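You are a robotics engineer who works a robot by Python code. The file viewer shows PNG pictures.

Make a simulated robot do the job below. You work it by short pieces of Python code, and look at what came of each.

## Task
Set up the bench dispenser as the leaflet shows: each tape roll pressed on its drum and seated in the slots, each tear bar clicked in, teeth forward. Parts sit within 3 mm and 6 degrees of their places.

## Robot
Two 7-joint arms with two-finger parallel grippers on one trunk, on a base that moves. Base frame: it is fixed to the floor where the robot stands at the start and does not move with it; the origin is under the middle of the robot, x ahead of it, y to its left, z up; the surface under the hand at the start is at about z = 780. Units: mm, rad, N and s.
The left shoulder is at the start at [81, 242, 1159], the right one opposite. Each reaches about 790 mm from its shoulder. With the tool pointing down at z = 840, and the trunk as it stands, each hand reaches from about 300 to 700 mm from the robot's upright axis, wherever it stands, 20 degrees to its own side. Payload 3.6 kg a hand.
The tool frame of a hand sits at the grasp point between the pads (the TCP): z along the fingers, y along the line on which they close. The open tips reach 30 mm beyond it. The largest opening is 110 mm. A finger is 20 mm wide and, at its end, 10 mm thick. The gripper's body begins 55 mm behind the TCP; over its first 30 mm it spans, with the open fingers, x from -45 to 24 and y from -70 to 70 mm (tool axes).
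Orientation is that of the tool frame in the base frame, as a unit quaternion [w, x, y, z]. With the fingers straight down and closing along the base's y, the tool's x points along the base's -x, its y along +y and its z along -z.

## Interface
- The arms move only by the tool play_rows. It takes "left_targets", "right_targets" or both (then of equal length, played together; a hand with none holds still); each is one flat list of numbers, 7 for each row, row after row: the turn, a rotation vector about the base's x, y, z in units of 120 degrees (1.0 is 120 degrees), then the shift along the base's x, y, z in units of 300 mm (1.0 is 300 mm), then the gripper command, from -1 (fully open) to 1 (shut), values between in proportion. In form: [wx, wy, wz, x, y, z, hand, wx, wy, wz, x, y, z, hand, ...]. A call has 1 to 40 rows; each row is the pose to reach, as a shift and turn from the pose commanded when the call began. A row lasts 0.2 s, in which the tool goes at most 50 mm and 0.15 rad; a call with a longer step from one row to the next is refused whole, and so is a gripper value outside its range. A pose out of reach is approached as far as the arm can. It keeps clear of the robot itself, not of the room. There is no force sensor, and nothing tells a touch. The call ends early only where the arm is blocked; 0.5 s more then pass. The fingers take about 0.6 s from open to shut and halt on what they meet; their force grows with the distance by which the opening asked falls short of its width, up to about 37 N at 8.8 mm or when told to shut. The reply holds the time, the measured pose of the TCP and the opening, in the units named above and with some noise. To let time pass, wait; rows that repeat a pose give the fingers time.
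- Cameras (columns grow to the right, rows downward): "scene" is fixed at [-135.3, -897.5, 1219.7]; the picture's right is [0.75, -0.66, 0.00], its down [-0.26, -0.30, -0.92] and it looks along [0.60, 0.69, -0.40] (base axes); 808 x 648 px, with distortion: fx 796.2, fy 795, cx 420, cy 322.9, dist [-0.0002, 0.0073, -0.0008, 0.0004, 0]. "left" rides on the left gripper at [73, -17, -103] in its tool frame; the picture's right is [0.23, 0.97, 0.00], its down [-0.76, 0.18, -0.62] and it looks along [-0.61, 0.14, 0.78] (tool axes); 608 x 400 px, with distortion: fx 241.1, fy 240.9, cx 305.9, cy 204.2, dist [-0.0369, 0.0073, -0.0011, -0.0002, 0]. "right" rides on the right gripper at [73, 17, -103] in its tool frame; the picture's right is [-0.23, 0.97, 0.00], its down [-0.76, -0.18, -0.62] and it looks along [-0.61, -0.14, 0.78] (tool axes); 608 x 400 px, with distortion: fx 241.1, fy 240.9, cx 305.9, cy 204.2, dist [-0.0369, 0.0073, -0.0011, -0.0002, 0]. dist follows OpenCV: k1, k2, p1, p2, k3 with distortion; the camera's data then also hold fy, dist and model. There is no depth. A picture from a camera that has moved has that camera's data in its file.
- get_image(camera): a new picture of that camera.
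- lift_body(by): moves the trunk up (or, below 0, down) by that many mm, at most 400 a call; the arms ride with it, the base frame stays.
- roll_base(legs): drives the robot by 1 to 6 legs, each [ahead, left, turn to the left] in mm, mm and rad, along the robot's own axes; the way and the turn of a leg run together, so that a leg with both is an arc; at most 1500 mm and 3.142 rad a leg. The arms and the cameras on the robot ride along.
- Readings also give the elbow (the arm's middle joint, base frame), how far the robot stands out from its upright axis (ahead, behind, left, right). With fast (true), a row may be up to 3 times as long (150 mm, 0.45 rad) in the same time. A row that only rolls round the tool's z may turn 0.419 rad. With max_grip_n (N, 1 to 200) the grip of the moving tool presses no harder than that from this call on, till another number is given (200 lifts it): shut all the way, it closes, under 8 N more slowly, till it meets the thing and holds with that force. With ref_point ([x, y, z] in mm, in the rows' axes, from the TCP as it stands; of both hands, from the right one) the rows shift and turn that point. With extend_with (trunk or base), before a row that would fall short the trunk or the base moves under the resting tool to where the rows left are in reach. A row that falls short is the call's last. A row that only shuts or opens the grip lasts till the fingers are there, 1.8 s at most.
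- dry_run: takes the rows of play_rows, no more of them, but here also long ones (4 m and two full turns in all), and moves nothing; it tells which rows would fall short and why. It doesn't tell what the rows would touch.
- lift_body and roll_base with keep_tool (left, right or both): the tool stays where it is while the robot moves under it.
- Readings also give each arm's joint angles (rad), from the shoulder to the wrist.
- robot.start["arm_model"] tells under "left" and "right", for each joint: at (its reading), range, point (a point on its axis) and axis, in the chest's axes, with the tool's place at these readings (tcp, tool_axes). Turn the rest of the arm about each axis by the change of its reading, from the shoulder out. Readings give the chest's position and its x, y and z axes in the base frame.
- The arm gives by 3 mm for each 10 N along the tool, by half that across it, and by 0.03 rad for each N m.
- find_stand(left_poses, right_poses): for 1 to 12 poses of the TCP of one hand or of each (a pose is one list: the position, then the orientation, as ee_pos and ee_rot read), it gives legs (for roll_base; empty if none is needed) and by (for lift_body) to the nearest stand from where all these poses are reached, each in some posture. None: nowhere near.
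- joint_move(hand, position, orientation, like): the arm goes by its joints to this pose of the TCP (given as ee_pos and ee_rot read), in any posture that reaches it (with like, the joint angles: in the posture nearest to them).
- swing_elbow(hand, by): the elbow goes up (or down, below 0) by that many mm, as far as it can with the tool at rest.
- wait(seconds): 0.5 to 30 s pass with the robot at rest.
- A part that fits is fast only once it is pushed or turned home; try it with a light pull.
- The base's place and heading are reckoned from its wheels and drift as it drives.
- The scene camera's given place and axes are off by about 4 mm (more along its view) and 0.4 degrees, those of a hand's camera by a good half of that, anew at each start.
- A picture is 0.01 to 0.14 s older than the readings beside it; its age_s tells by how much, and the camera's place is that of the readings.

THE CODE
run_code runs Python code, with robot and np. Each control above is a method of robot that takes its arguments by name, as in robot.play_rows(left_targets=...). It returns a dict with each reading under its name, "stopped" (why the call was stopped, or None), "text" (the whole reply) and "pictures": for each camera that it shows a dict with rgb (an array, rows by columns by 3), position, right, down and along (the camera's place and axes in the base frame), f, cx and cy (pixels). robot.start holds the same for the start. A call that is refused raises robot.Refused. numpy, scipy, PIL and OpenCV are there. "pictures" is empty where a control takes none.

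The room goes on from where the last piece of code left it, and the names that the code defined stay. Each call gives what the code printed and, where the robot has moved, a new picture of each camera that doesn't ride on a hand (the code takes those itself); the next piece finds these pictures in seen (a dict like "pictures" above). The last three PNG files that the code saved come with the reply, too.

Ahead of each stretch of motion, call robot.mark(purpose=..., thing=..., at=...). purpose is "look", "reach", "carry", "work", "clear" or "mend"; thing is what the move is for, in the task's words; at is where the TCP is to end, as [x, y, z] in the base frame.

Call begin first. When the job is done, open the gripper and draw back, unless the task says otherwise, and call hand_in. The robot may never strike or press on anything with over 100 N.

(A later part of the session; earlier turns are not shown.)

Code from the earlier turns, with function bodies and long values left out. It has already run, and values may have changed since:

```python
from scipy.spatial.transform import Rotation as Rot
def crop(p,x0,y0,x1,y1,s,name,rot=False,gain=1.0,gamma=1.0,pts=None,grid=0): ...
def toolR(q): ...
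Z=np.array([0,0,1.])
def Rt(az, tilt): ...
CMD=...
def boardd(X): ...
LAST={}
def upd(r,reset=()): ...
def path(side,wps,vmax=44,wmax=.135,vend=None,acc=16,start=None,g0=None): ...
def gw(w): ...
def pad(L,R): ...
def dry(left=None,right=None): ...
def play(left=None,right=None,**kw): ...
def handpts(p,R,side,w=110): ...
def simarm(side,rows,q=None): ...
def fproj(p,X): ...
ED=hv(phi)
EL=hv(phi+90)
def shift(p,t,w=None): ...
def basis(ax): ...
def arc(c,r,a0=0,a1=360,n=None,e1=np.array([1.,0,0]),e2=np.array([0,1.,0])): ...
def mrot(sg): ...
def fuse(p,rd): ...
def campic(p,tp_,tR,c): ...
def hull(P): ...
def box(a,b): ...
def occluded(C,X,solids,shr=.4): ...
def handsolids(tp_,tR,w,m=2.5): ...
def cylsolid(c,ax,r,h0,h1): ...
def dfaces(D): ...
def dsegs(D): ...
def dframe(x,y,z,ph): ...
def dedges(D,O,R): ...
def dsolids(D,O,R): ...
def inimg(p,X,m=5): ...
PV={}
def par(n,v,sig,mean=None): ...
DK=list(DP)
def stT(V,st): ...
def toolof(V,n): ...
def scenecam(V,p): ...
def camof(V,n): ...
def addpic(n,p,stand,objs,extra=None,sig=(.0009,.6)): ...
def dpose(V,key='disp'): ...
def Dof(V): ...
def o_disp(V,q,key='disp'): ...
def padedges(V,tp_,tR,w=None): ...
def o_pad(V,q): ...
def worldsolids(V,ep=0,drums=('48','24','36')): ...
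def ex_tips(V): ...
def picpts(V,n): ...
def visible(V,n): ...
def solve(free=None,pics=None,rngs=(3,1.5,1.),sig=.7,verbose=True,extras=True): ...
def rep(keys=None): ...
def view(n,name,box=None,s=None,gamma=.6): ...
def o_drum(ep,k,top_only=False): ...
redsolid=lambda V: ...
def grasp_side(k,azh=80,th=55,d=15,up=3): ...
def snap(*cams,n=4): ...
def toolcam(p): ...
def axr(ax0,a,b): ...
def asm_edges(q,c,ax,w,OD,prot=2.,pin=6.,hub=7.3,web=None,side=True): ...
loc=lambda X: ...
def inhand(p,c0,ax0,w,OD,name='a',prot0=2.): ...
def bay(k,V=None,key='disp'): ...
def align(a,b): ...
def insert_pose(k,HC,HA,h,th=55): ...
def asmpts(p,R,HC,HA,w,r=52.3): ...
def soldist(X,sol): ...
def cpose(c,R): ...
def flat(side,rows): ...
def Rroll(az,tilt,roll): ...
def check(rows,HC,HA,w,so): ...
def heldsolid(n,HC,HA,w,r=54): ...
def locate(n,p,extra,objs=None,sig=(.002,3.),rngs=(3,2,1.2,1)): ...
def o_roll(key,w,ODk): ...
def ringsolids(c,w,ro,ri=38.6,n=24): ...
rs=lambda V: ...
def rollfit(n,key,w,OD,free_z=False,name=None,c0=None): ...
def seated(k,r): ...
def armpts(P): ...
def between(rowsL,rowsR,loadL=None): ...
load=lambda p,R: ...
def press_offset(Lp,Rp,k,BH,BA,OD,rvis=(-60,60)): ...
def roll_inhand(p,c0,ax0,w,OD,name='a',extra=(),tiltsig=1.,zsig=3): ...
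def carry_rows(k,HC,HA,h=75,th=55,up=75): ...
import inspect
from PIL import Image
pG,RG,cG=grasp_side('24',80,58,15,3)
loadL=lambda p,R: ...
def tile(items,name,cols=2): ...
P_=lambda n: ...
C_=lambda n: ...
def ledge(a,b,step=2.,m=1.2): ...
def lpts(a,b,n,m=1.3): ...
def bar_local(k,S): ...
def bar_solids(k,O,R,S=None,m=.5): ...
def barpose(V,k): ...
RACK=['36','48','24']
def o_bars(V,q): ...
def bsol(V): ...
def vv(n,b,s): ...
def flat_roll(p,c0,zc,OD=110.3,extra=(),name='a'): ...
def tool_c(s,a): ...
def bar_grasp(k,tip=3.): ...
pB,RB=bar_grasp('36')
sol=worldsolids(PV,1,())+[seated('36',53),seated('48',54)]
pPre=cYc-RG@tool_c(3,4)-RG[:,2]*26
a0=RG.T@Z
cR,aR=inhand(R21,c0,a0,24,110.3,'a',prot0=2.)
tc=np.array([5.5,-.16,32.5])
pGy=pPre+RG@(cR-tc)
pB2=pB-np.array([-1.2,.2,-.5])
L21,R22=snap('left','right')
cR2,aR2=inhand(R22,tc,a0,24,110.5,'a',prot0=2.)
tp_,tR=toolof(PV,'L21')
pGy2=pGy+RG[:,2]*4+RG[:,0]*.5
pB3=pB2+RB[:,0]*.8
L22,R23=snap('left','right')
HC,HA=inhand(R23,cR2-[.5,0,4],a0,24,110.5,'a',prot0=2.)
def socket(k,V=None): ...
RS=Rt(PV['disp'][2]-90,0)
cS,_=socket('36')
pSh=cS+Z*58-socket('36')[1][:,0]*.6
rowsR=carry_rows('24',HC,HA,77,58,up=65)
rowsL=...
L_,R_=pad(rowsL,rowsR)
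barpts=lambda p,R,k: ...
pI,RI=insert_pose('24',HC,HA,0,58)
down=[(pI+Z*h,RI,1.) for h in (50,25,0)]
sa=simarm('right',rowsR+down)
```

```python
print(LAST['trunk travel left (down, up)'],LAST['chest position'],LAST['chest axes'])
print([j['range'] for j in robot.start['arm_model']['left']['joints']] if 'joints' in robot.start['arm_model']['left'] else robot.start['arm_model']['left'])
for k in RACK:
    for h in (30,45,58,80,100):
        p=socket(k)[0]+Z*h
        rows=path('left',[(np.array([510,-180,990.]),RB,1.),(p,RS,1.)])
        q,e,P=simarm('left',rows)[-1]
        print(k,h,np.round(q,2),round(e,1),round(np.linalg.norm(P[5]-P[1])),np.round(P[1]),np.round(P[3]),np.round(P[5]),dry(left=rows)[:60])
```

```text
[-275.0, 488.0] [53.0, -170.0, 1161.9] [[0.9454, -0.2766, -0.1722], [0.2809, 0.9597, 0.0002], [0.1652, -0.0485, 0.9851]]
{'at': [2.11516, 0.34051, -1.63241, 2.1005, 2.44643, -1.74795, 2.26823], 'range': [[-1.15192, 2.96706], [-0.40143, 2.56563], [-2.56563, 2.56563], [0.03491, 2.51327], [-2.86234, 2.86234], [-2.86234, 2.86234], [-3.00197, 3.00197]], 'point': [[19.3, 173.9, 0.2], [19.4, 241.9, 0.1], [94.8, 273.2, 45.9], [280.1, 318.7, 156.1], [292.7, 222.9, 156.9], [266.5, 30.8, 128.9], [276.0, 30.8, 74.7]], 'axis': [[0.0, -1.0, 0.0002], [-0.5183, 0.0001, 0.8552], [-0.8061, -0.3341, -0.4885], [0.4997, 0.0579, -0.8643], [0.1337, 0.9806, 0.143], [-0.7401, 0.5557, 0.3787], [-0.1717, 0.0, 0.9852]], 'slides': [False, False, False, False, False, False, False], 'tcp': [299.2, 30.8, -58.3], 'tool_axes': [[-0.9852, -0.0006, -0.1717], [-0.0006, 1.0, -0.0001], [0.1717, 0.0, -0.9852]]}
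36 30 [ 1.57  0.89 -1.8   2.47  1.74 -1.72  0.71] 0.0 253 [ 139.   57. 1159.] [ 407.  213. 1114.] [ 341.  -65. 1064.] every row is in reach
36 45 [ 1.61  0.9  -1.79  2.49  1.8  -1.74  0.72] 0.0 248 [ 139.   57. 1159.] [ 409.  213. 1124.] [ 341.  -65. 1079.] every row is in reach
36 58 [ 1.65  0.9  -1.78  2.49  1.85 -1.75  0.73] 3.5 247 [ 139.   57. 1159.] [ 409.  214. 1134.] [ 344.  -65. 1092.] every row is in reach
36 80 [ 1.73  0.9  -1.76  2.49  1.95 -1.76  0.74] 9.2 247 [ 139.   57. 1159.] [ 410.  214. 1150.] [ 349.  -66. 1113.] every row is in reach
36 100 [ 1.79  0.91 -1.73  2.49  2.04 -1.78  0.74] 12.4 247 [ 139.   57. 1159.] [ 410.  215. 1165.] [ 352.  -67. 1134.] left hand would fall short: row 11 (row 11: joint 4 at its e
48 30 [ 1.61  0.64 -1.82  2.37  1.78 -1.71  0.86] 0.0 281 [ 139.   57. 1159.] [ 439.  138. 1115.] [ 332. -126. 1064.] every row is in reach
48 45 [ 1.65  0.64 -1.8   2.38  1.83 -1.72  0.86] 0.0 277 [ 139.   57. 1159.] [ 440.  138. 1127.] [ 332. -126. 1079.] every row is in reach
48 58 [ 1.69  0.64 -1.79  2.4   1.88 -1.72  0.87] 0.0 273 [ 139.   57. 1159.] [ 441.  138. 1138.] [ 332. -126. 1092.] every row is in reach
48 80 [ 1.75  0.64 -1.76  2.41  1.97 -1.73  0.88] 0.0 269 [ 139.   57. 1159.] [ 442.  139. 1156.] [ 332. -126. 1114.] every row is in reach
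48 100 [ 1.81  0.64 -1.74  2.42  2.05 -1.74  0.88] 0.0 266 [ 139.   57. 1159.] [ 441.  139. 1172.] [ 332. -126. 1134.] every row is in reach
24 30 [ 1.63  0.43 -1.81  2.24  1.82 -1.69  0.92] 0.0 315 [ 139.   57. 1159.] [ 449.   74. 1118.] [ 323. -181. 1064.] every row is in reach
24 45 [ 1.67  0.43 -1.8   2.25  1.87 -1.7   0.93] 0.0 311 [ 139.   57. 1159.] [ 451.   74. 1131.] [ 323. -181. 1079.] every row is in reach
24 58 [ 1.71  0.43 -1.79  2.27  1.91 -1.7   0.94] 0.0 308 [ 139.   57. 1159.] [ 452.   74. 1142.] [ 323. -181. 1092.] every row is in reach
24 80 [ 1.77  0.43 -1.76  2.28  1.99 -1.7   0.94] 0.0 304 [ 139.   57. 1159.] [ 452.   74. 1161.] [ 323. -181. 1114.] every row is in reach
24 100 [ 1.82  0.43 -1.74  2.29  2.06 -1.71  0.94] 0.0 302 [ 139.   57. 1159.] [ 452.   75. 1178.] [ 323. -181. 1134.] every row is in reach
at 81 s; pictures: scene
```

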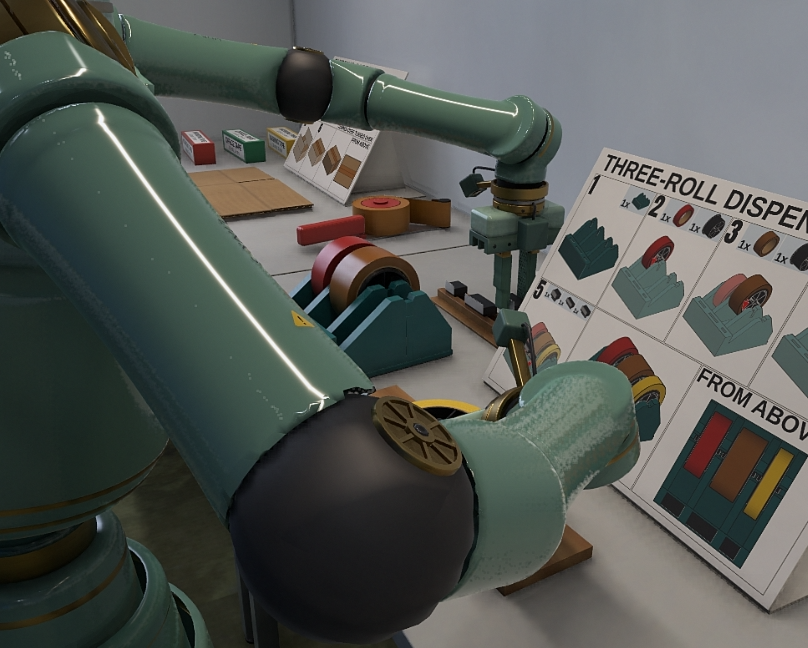

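```python
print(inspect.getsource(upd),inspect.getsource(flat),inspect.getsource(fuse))
robot.mark(purpose='carry',thing='yellow tape roll on its drum (right hand), 36 mm tear bar (left hand)',at=[float(v) for v in CMD['right'][0]+Z*70])
r=robot.lift_body(by=70)
print(r['text'])
upd(r)
for s in('left','right'):
    print(s,np.array(r[s+'_ee_pos'])-CMD[s][0],np.degrees(Rot.from_matrix(toolR(r[s+'_ee_rot'])@CMD[s][1].T).as_rotvec()))
```

```text
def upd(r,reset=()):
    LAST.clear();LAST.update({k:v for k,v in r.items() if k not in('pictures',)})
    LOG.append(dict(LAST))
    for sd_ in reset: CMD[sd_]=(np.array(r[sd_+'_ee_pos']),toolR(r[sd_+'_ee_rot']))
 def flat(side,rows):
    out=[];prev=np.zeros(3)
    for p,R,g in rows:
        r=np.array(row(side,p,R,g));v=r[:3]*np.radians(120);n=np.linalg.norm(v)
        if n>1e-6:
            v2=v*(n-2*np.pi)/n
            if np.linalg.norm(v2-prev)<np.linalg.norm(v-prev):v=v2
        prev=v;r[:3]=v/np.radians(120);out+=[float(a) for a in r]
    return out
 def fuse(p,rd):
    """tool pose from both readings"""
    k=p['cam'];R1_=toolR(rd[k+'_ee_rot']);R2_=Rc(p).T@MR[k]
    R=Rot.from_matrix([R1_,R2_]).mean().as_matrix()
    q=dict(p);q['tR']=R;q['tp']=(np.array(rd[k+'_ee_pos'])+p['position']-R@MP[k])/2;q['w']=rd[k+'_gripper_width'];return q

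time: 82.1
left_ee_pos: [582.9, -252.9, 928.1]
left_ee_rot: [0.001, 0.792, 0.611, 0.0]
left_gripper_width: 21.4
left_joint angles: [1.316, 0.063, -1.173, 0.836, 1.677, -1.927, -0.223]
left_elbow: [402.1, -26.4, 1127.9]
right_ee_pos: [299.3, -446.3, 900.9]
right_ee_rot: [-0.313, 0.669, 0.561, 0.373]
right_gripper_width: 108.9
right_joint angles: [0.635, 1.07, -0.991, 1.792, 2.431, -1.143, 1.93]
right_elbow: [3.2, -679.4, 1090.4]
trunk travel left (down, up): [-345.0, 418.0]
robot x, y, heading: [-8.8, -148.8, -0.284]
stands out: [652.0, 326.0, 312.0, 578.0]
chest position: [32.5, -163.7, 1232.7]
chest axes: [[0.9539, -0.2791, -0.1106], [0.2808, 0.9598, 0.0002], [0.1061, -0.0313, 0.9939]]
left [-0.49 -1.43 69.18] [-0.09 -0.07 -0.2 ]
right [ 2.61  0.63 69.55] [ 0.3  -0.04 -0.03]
at 82 s; pictures: scene
```

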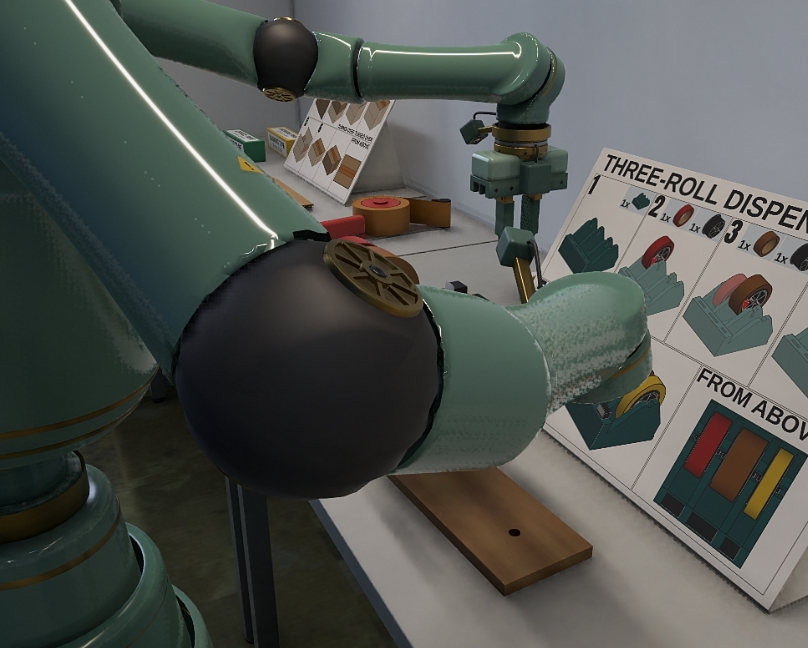

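```python
for s in('left','right'): CMD[s]=(CMD[s][0]+Z*70,CMD[s][1])
def carry24(h=77,th=58):
    pI,RI=insert_pose('24',HC,HA,h,th);cp=lambda c,R:(np.array(c,float)-R@HC,R,None)
    c0=CMD['right'][0]+CMD['right'][1]@HC;cb=bay('24')[0];top=cb+Z*106
    mid=(c0+cb)/2;mid[2]=955
    return path('right',[cp(mid,Rroll(75,45,-90)),cp(top+Z*6-EL*18,Rroll(80,92-th,-160)),cp(top,RI),(pI,RI,None)],vend=8,wmax=.148,acc=20)
rowsR=carry24()
rowsL=path('left',[(np.array([530,-195,990.]),RB,1.),(np.array([385,-85,990.]),RS,1.),(pSh+Z*45,RS,1.),(pSh,RS,1.)],vend=10)
print(len(rowsL),len(rowsR),between(rowsL,rowsR))
L_,R_=pad(rowsL,rowsR)
print([round(np.linalg.norm(asmpts(pr,Rr,HC,HA,24,55.3)[:,None]-handpts(p,R,'left',22)[None],axis=2).min()) for (p,R,_),(pr,Rr,_) in zip(L_,R_)])
print([round(soldist(np.vstack([handpts(p,R,'left',22),barpts(p,R,'36')]),sol)) for p,R,g in rowsL])
print([round(float(soldist(asmpts(p,R,HC,HA,24,55.3),sol)),1) for p,R,g in rowsR])
print([round(float(soldist(handpts(p,R,'right'),sol)),1) for p,R,g in rowsR])
print([round(boardd(np.vstack([handpts(p,R,'right'),asmpts(p,R,HC,HA,24,55.3)])).min()) for p,R,g in rowsR])
sa=simarm('right',rowsR+down)
print([round(boardd(armpts(P)).min()-48) for q,e,P in sa],np.round(sa[-1][0],2),np.round(sa[-1][2][3]))
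print(np.round(simarm('left',rowsL)[-1][0],2))
print(dry(left=rowsL,right=rowsR+down))
for k in('48','24'):
    p,R=bar_grasp(k);rows=path('left',[(p+Z*100,R,1.),(p,R,1.)]);print(k,dry(left=rows),np.round(simarm('left',rows)[-1][0],2))
```

```text
12 26 [216, 207, 201, 196, 192, 187, 186, 179, 166, 152, 140, 126, 115, 104, 94, 84, 75, 67, 60, 53, 49, 48, 47, 49, 54, 58]
[224, 219, 219, 212, 200, 196, 197, 193, 178, 162, 148, 135, 125, 116, 107, 99, 92, 85, 80, 75, 72, 71, 70, 70, 72, 74]
[84, 76, 70, 55, 41, 39, 43, 51, 55, 41, 22, 13]
[152.5, 142.2, 130.7, 119.4, 108.3, 96.9, 85.3, 73.7, 66.9, 64.0, 58.8, 57.2, 48.8, 45.5, 35.5, 32.6, 32.1, 33.3, 34.6, 30.0, 26.3, 23.9, 21.4, 19.9, 11.2, 3.4]
[201.2, 186.2, 169.1, 152.3, 135.8, 119.7, 104.1, 97.1, 100.2, 109.0, 108.9, 97.7, 92.0, 92.5, 82.8, 67.8, 61.5, 58.7, 64.7, 63.3, 62.9, 58.6, 60.3, 55.8, 42.3, 36.1]
[113, 116, 121, 127, 133, 140, 146, 149, 150, 148, 142, 133, 124, 116, 108, 102, 98, 98, 99, 101, 107, 112, 116, 116, 109, 106]
[152, 152, 153, 154, 156, 157, 159, 161, 164, 166, 169, 167, 164, 160, 157, 155, 152, 150, 148, 147, 147, 148, 148, 146, 139, 135, 122, 110, 98] [ 0.88  0.18 -1.09  1.48  1.55 -1.51 -0.25] [ 193. -493. 1017.]
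[ 0.95  0.86 -1.33  2.33  1.68 -2.02  0.62]
every row is in reach
48 every row is in reach [ 1.15  0.18 -1.16  0.77  1.51 -1.67 -0.5 ]
24 every row is in reach [ 1.12  0.34 -1.11  0.87  1.53 -1.69 -0.57]
at 82 s; pictures: scene
```

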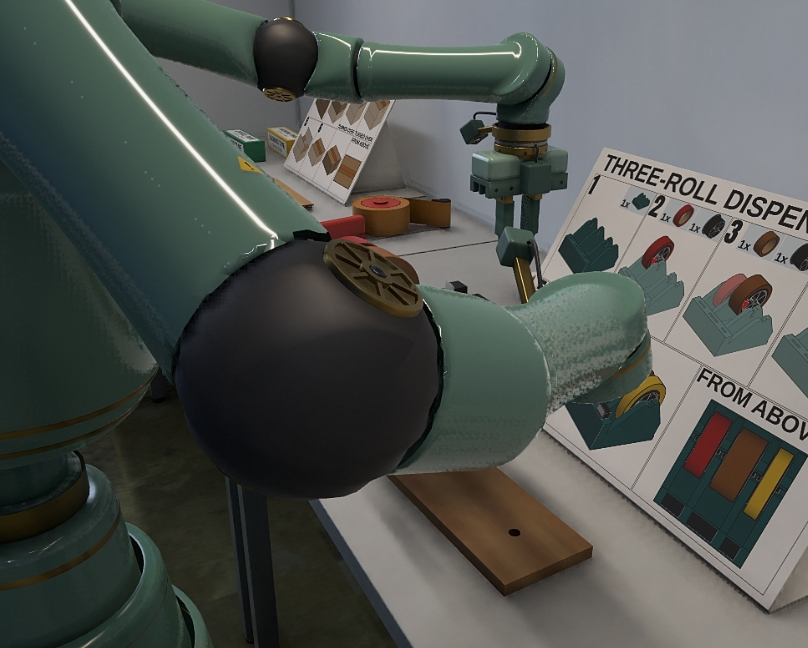

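```python
rowsR=carry24(80)
robot.mark(purpose='carry',thing='yellow tape roll on its drum (right hand), 36 mm tear bar (left hand)',at=[float(v) for v in rowsR[-1][0]])
play(left=rowsL,right=rowsR)
L23,R24=snap('left','right')
HC,HA=inhand(R24,HC,HA,24,110.5,'a',prot0=2.)
rolls=lambda:[seated('36',53),seated('48',54)]
tp_,tR=locate('R24',R24,lambda V:heldsolid('R24',HC,HA,24,55.5)(V)+rolls()+handsolids(L23['tp'],L23['tR'],22))
cb,Rb=bay('24')
print('roll in bay',Rb.T@(tp_+tR@HC-cb), np.degrees(Rb.T@(tR@HA)))
view('R24','b')
Image.fromarray(L23['rgb'].astype(np.uint8)).resize((1216,800),Image.LANCZOS).save('c.png')
```

```text
left t 88.3 pos [339.3 -65.1 901.7] err [-0.92 -0.59 -0.69] rot err deg [-0.16  0.01 -0.15] w 21.4 q [0.99, 0.864, -1.367, 2.334, 1.679, -1.988, 0.623] elb [348.8, 225.0, 1092.5]
right t 88.3 pos [ 431.9 -207.8  958.4] err [0.67 0.83 0.71] rot err deg [ 0.04  0.13 -0.04] w 108.9 q [1.042, 0.208, -1.101, 1.614, 1.712, -1.634, -0.042] elb [220.0, -512.2, 1055.5]
n 56 of 58 med 0.16 rms 0.34 sd [0.07 0.09 0.29]
n 198 of 222 med 0.1 rms 0.19 sd [0.08 0.03 0.12 0.   0.   0.16 0.1  0.28 0.08 0.46]
centre [ 4.2  -0.23 27.45] stage1 [ 4.38 -0.16 27.37] was [ 4.19 -0.26 27.44] tilt [ 0.02 -0.09] OD,prot,pin,hub,web [110.73   1.92   5.72   7.11   1.53]
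{'R24': (205, 213, 0.15)}
n_R24 [-0.07 -0.02 -0.03 -0.43  0.67 -0.35] +- [0.08 0.08 0.06 0.2  0.2  0.18]
true-cmd [-0.05  0.89  0.67] [-0.02  0.16 -0.14]
roll in bay [-0.25  0.85 80.64] [ -0.06 -57.3    0.06]
at 88 s; pictures: scene, a.png, b.png, c.png
```

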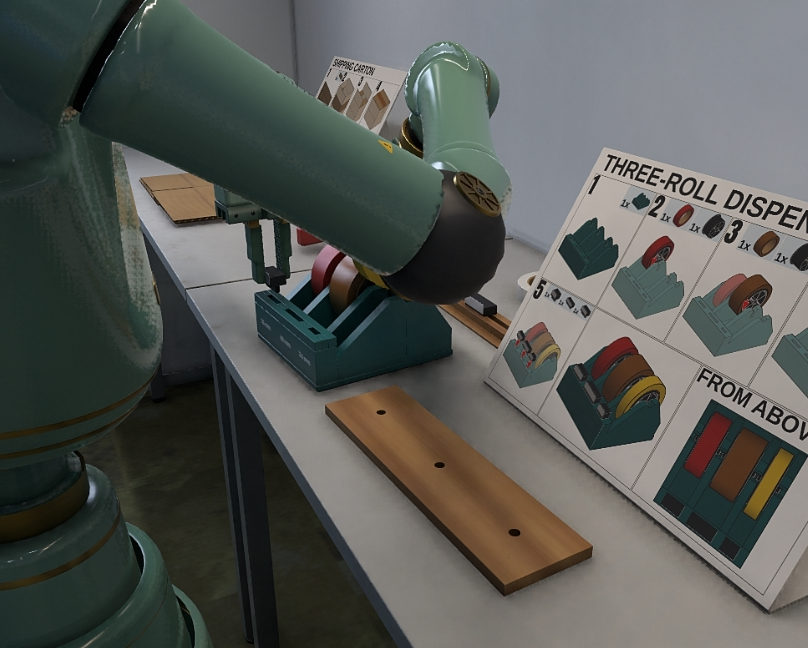

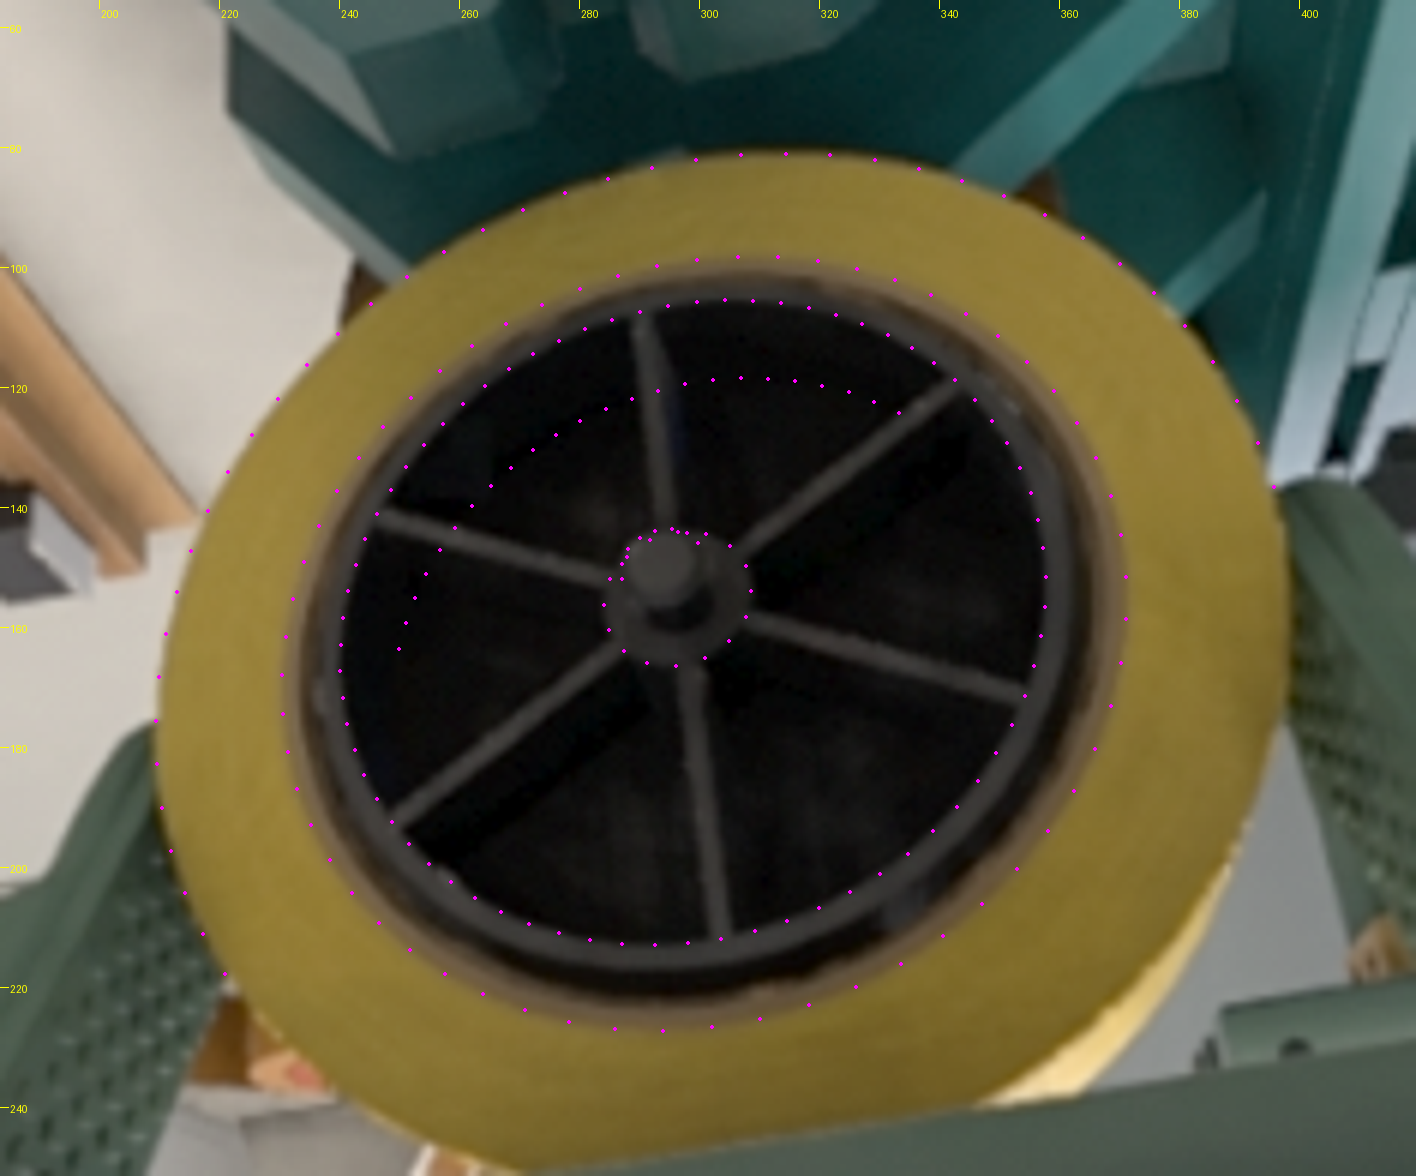

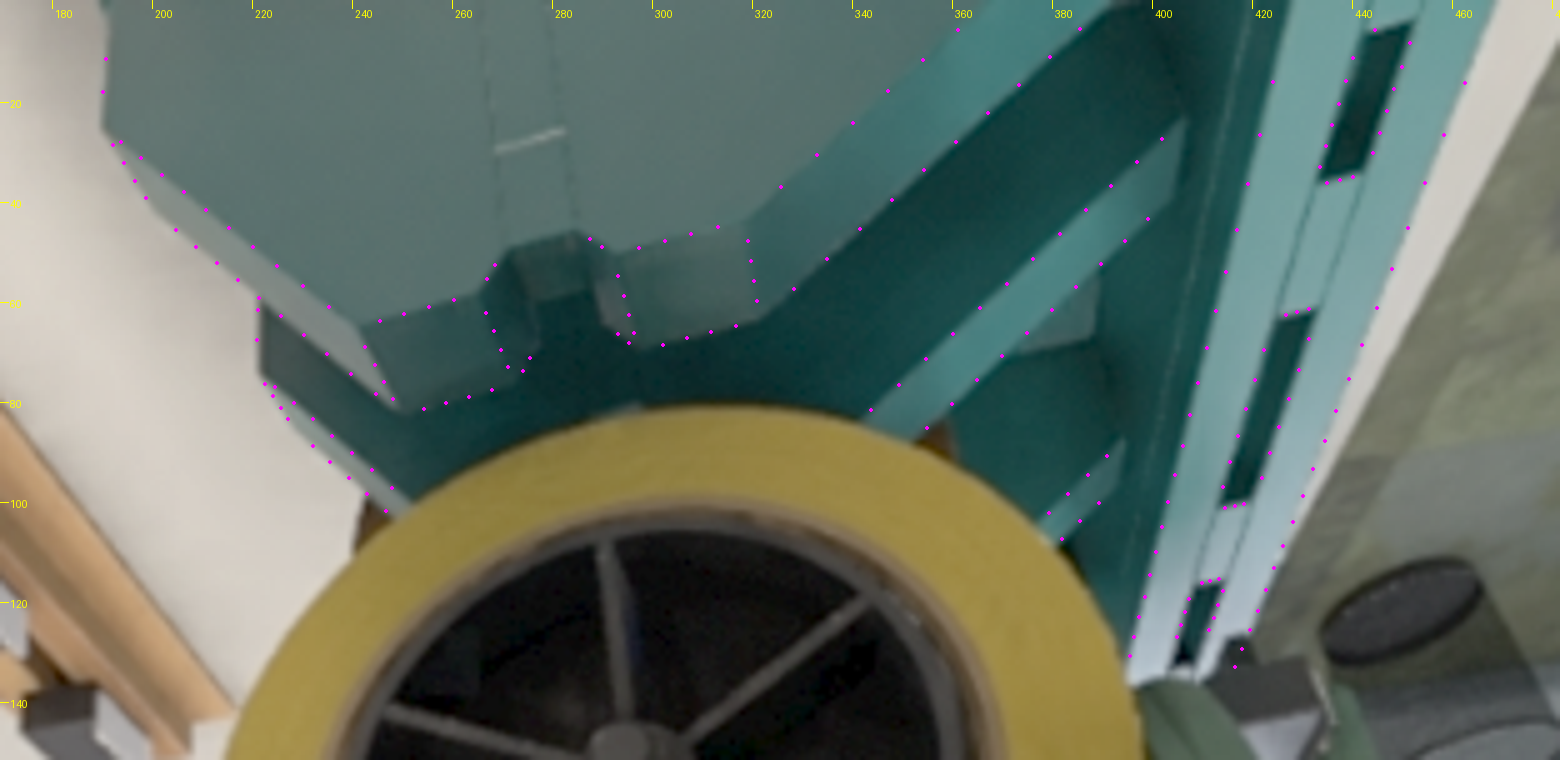

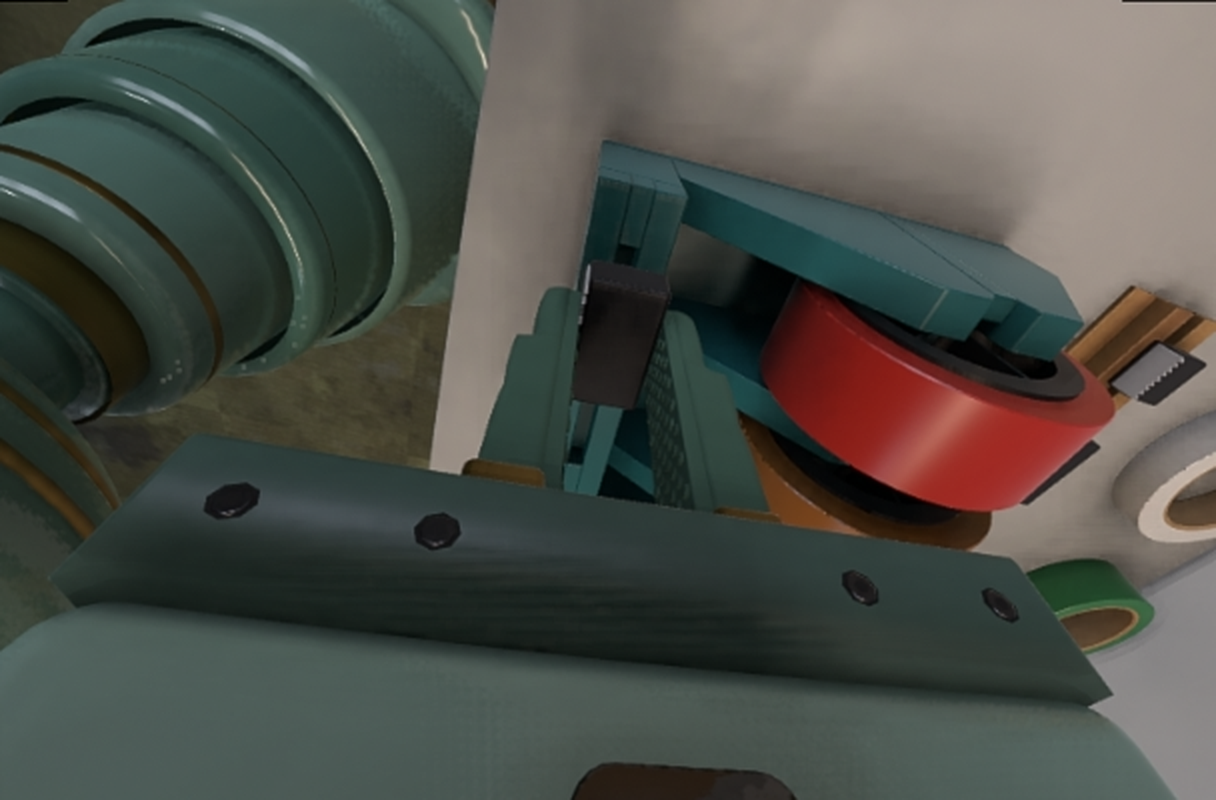

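```python
e=Rb.T@(tp_+tR@HC-cb); p0,RI=CMD['right']; pS=p0-Rb@(e*[1,.75,1])
robot.mark(purpose='carry',thing='yellow tape roll on its drum',at=[float(v) for v in pS])
play(right=[(pS+Z*h,RI,1.) for h in (76,70,64,59,55,53)])
R25=snap('right')
tp_,tR=locate('R25',R25,lambda V:heldsolid('R25',HC,HA,24,55.5)(V)+rolls()+handsolids(L23['tp'],L23['tR'],22)+[hull(barpts(L23['tp'],L23['tR'],'36'))])
HC2,HA2=None,None
print('roll in bay',Rb.T@(tp_+tR@HC-cb), np.degrees(Rb.T@(tR@HA)))
d_=np.abs(R25['rgb'].astype(float)-R24['rgb']).mean(2);print(d_[140:235,230:380].mean())
view('R25','a',box=(180,0,500,250))
```

```text
right t 90.0 pos [ 431.6 -208.8  929.3] err [ 0.21  0.5  -0.75] rot err deg [ 0.04  0.13 -0.04] w 108.9 q [0.979, 0.197, -1.089, 1.573, 1.653, -1.607, -0.112] elb [207.5, -502.4, 1040.7]
{'R25': (191, 197, 0.14)}
n_R25 [-0.02 -0.01 -0.02  0.98  0.1   0.4 ] +- [0.08 0.07 0.07 0.17 0.19 0.14]
true-cmd [ 0.7   0.13 -0.36] [-0.03  0.23 -0.11]
roll in bay [ 0.82 -0.43 51.97] [ -0.02 -57.3    0.08]
1.5401637426900583
at 90 s; pictures: scene, a.png
```

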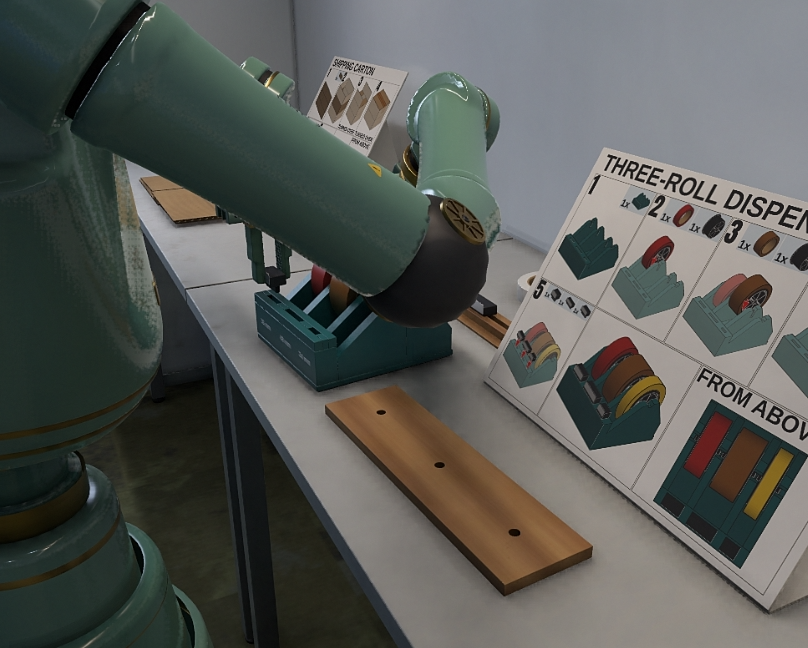

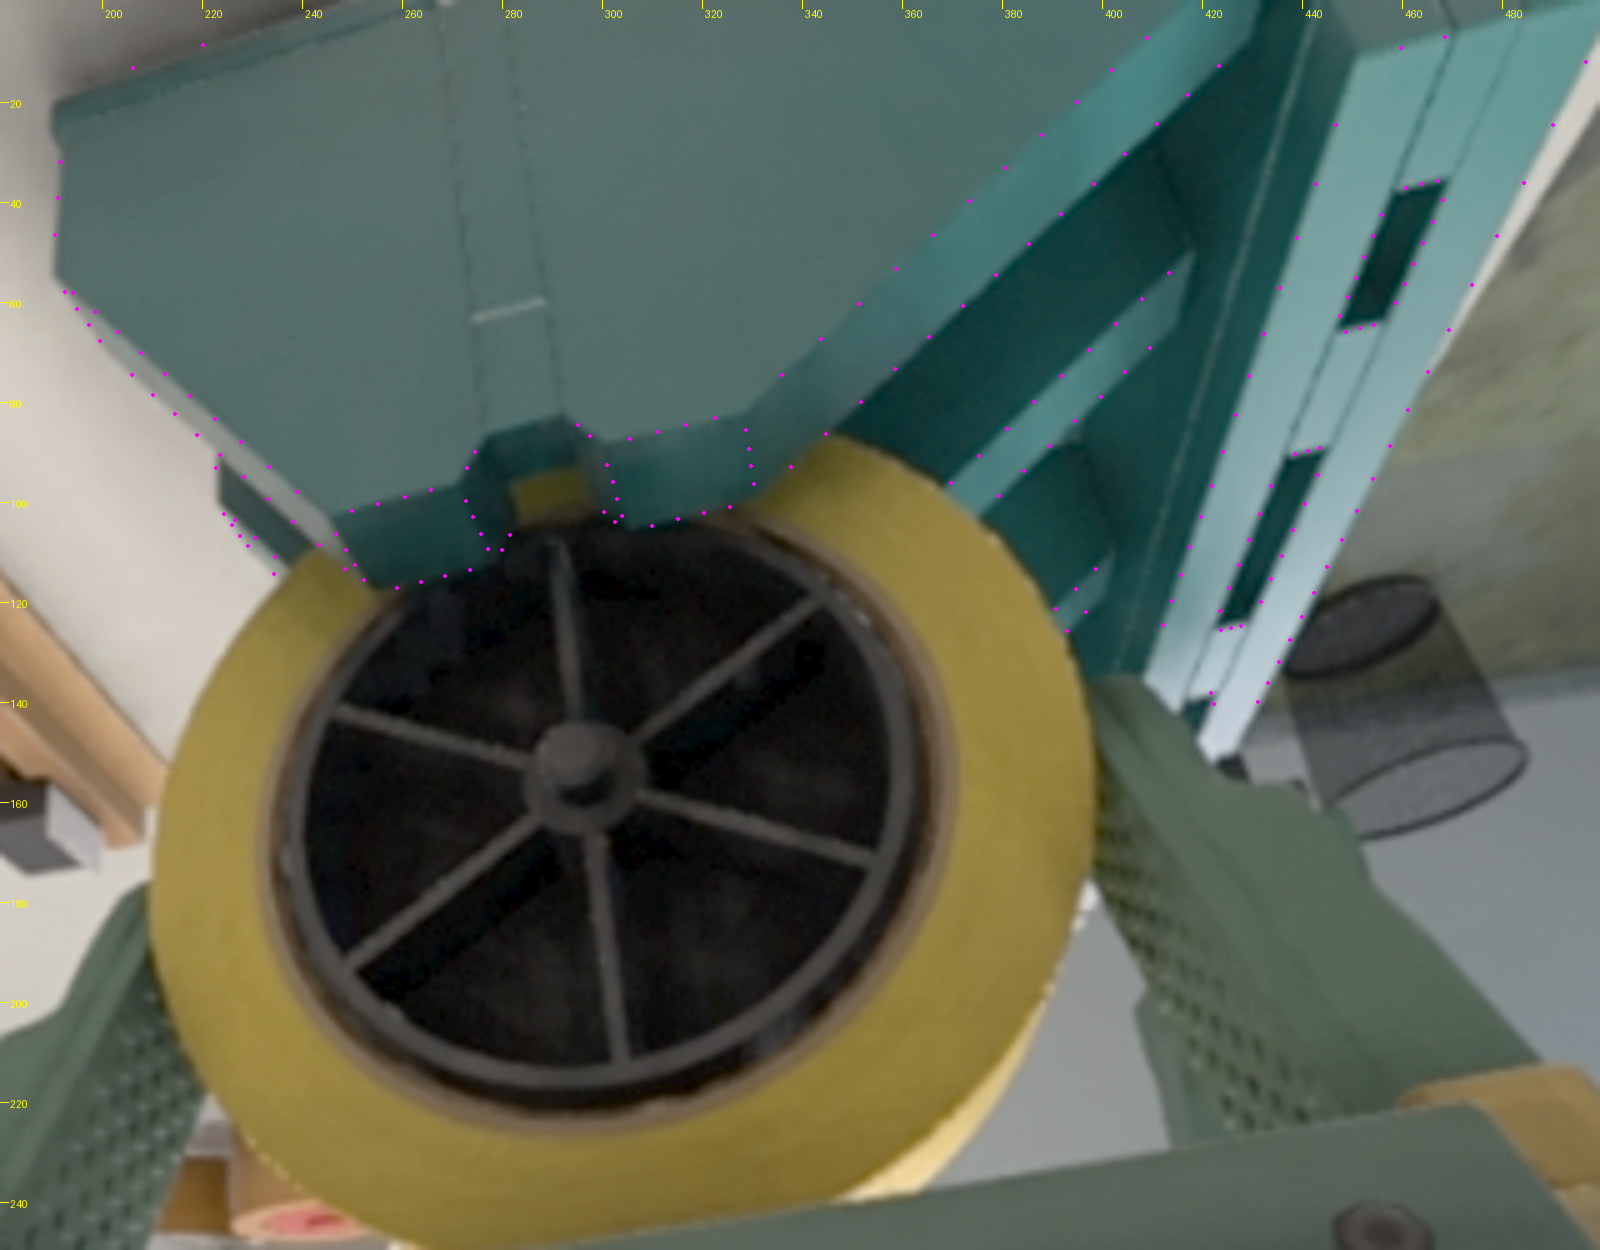

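```python
pS2=pS-Rb[:,0]*.7+Rb[:,1]*.3
rows=path('right',[(pS2+Z*42,RI,1.),(pS2-Z*.9,RI,1.)],vmax=13,acc=8,vend=3)
play(right=rows)
R26=snap('right')
tp_,tR=locate('R26',R26,lambda V:heldsolid('R26',HC,HA,24,55.5)(V)+rolls()+handsolids(L23['tp'],L23['tR'],22)+[hull(barpts(L23['tp'],L23['tR'],'36'))])
print('roll in bay',Rb.T@(tp_+tR@HC-cb), np.degrees(Rb.T@(tR@HA)))
q=toolcam(R26);X=np.vstack([arc(HC+HA*11.1,55.35,n=70,**basis(HA))[0],arc(HC+HA*14,33.4,n=50,**basis(HA))[0]])
crop(R26,180,60,520,260,5,'a',gamma=.55,pts=fproj(q,X),grid=20)
```

```text
right t 91.5 pos [ 431.3 -208.4  878.4] err [0.56 0.5  2.25] rot err deg [-0.04  0.1  -0.22] w 108.9 q [0.894, 0.176, -1.098, 1.475, 1.557, -1.508, -0.251] elb [195.5, -491.3, 1018.6]
{'R26': (148, 165, 0.23)}
n_R26 [0.03 0.01 0.02 0.08 0.68 0.19] +- [0.08 0.07 0.08 0.11 0.18 0.1 ]
true-cmd [1.04 0.98 1.59] [ 0.04  0.14 -0.17]
roll in bay [0.38 0.8  0.03] [ -0.08 -57.3   -0.  ]
at 92 s; pictures: scene, a.png
```

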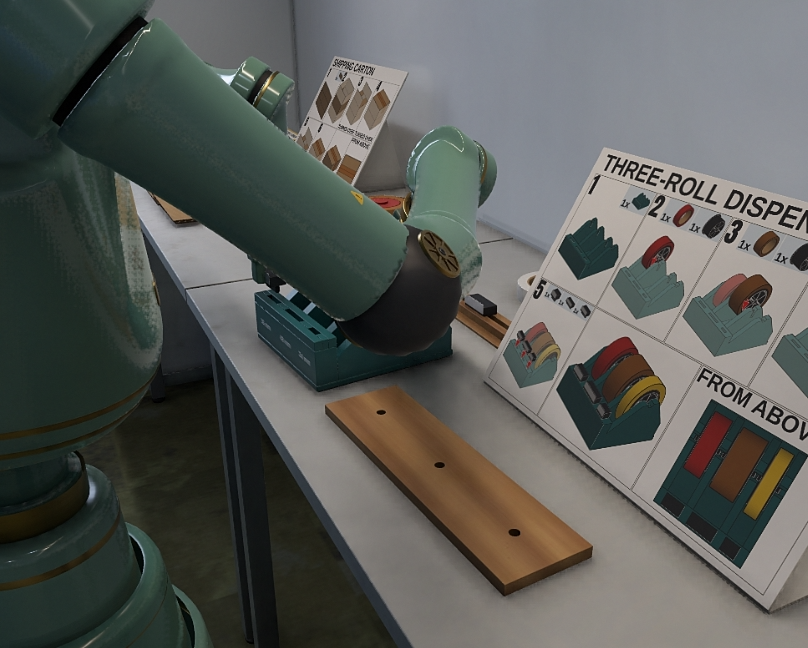

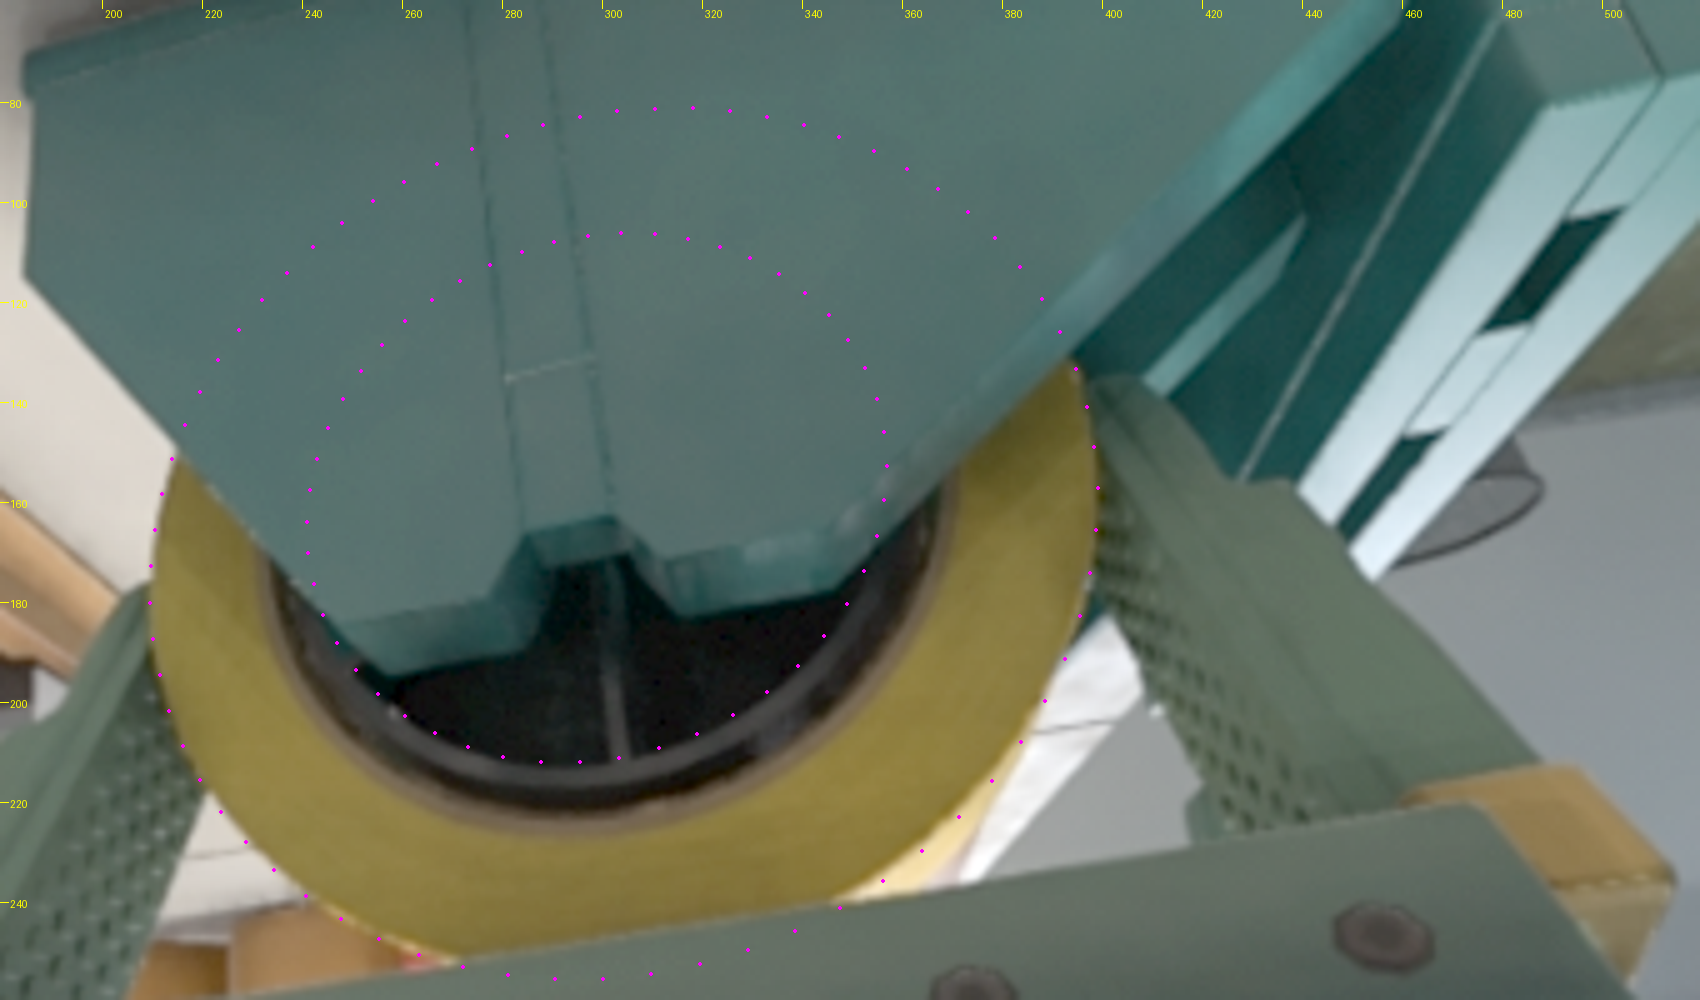

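```python
p0,RI=CMD['right'];p1=p0+Z*1.2+Rb[:,0]*.3
pw1=p1-RI[:,2]*140-Rb[:,1]*35+Z*5
rows=[(p1,RI,-1.)]*2+path('right',[(p1-RI[:,2]*80+Z*6,RI,-1.),(pw1,RI,-1.)],start=(p1,RI),g0=-1.,acc=12)
sol=worldsolids(PV,1,())+rolls()
print([round(float(soldist(handpts(p,R,'right'),sol))) for p,R,g in rows],[round(boardd(armpts(P)).min()-48) for q,e,P in simarm('right',rows)],pw1)
for k in('48','24'):
    p,R=bar_grasp(k);rl=path('left',[(np.array([400,-100,985.]),RS,1.),(p+Z*120,R,1.),(p,R,1.),(p+Z*120,R,1.),(socket(k)[0]+Z*140+ED*45,RS,1.),(socket(k)[0]+Z*32,RS,1.)])
    print(k,min(between(rl,[rows[-1]])))
d=dry(right=rows);print(d)
if d.startswith('every'):
    robot.mark(purpose='clear',thing='yellow tape roll on its drum',at=[float(v) for v in pw1])
    play(right=rows)
    L24,R27,S10=snap('left','right','scene')
    rolls=lambda:[seated('36',53),seated('48',54),seated('24',55.5)]
    tp_,tR=locate('R27',R27,lambda V:rolls()+handsolids(L24['tp'],L24['tR'],22)+[hull(barpts(L24['tp'],L24['tR'],'36'))])
    q=camof(PV,'R27');X=np.vstack([arc(cb-Rb[:,1]*11.2,55.3,n=60,**basis(Rb[:,1]))[0],arc(cb-Rb[:,1]*14,35.8,n=40,**basis(Rb[:,1]))[0]])
    crop(R27,200,0,450,200,6,'a',gamma=.6,pts=fproj(q,X),grid=20)
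    crop(S10,235,235,345,345,12,'b',gamma=.55,grid=10)
```

```text
[7, 7, 6, 20, 42, 59, 78, 91, 97] [98, 98, 101, 107, 118, 130, 138, 142, 145] [ 414.65 -317.78 1000.53]
48 92
24 37
every row is in reach
right t 93.9 pos [ 416.2 -317.5 1001.9] err [1.55 0.28 1.37] rot err deg [ 0.18  0.   -0.24] w 110.1 q [1.091, 0.497, -1.007, 1.775, 1.958, -1.719, -0.098] elb [182.0, -592.8, 1081.4]
{'R27': (249, 254, 0.18)}
n_R27 [ 0.02  0.03  0.02 -0.48  0.54 -0.5 ] +- [0.08 0.09 0.09 0.39 0.45 0.35]
true-cmd [0.94 0.67 0.17] [ 0.17  0.08 -0.2 ]
at 94 s; pictures: scene, a.png, b.png
```

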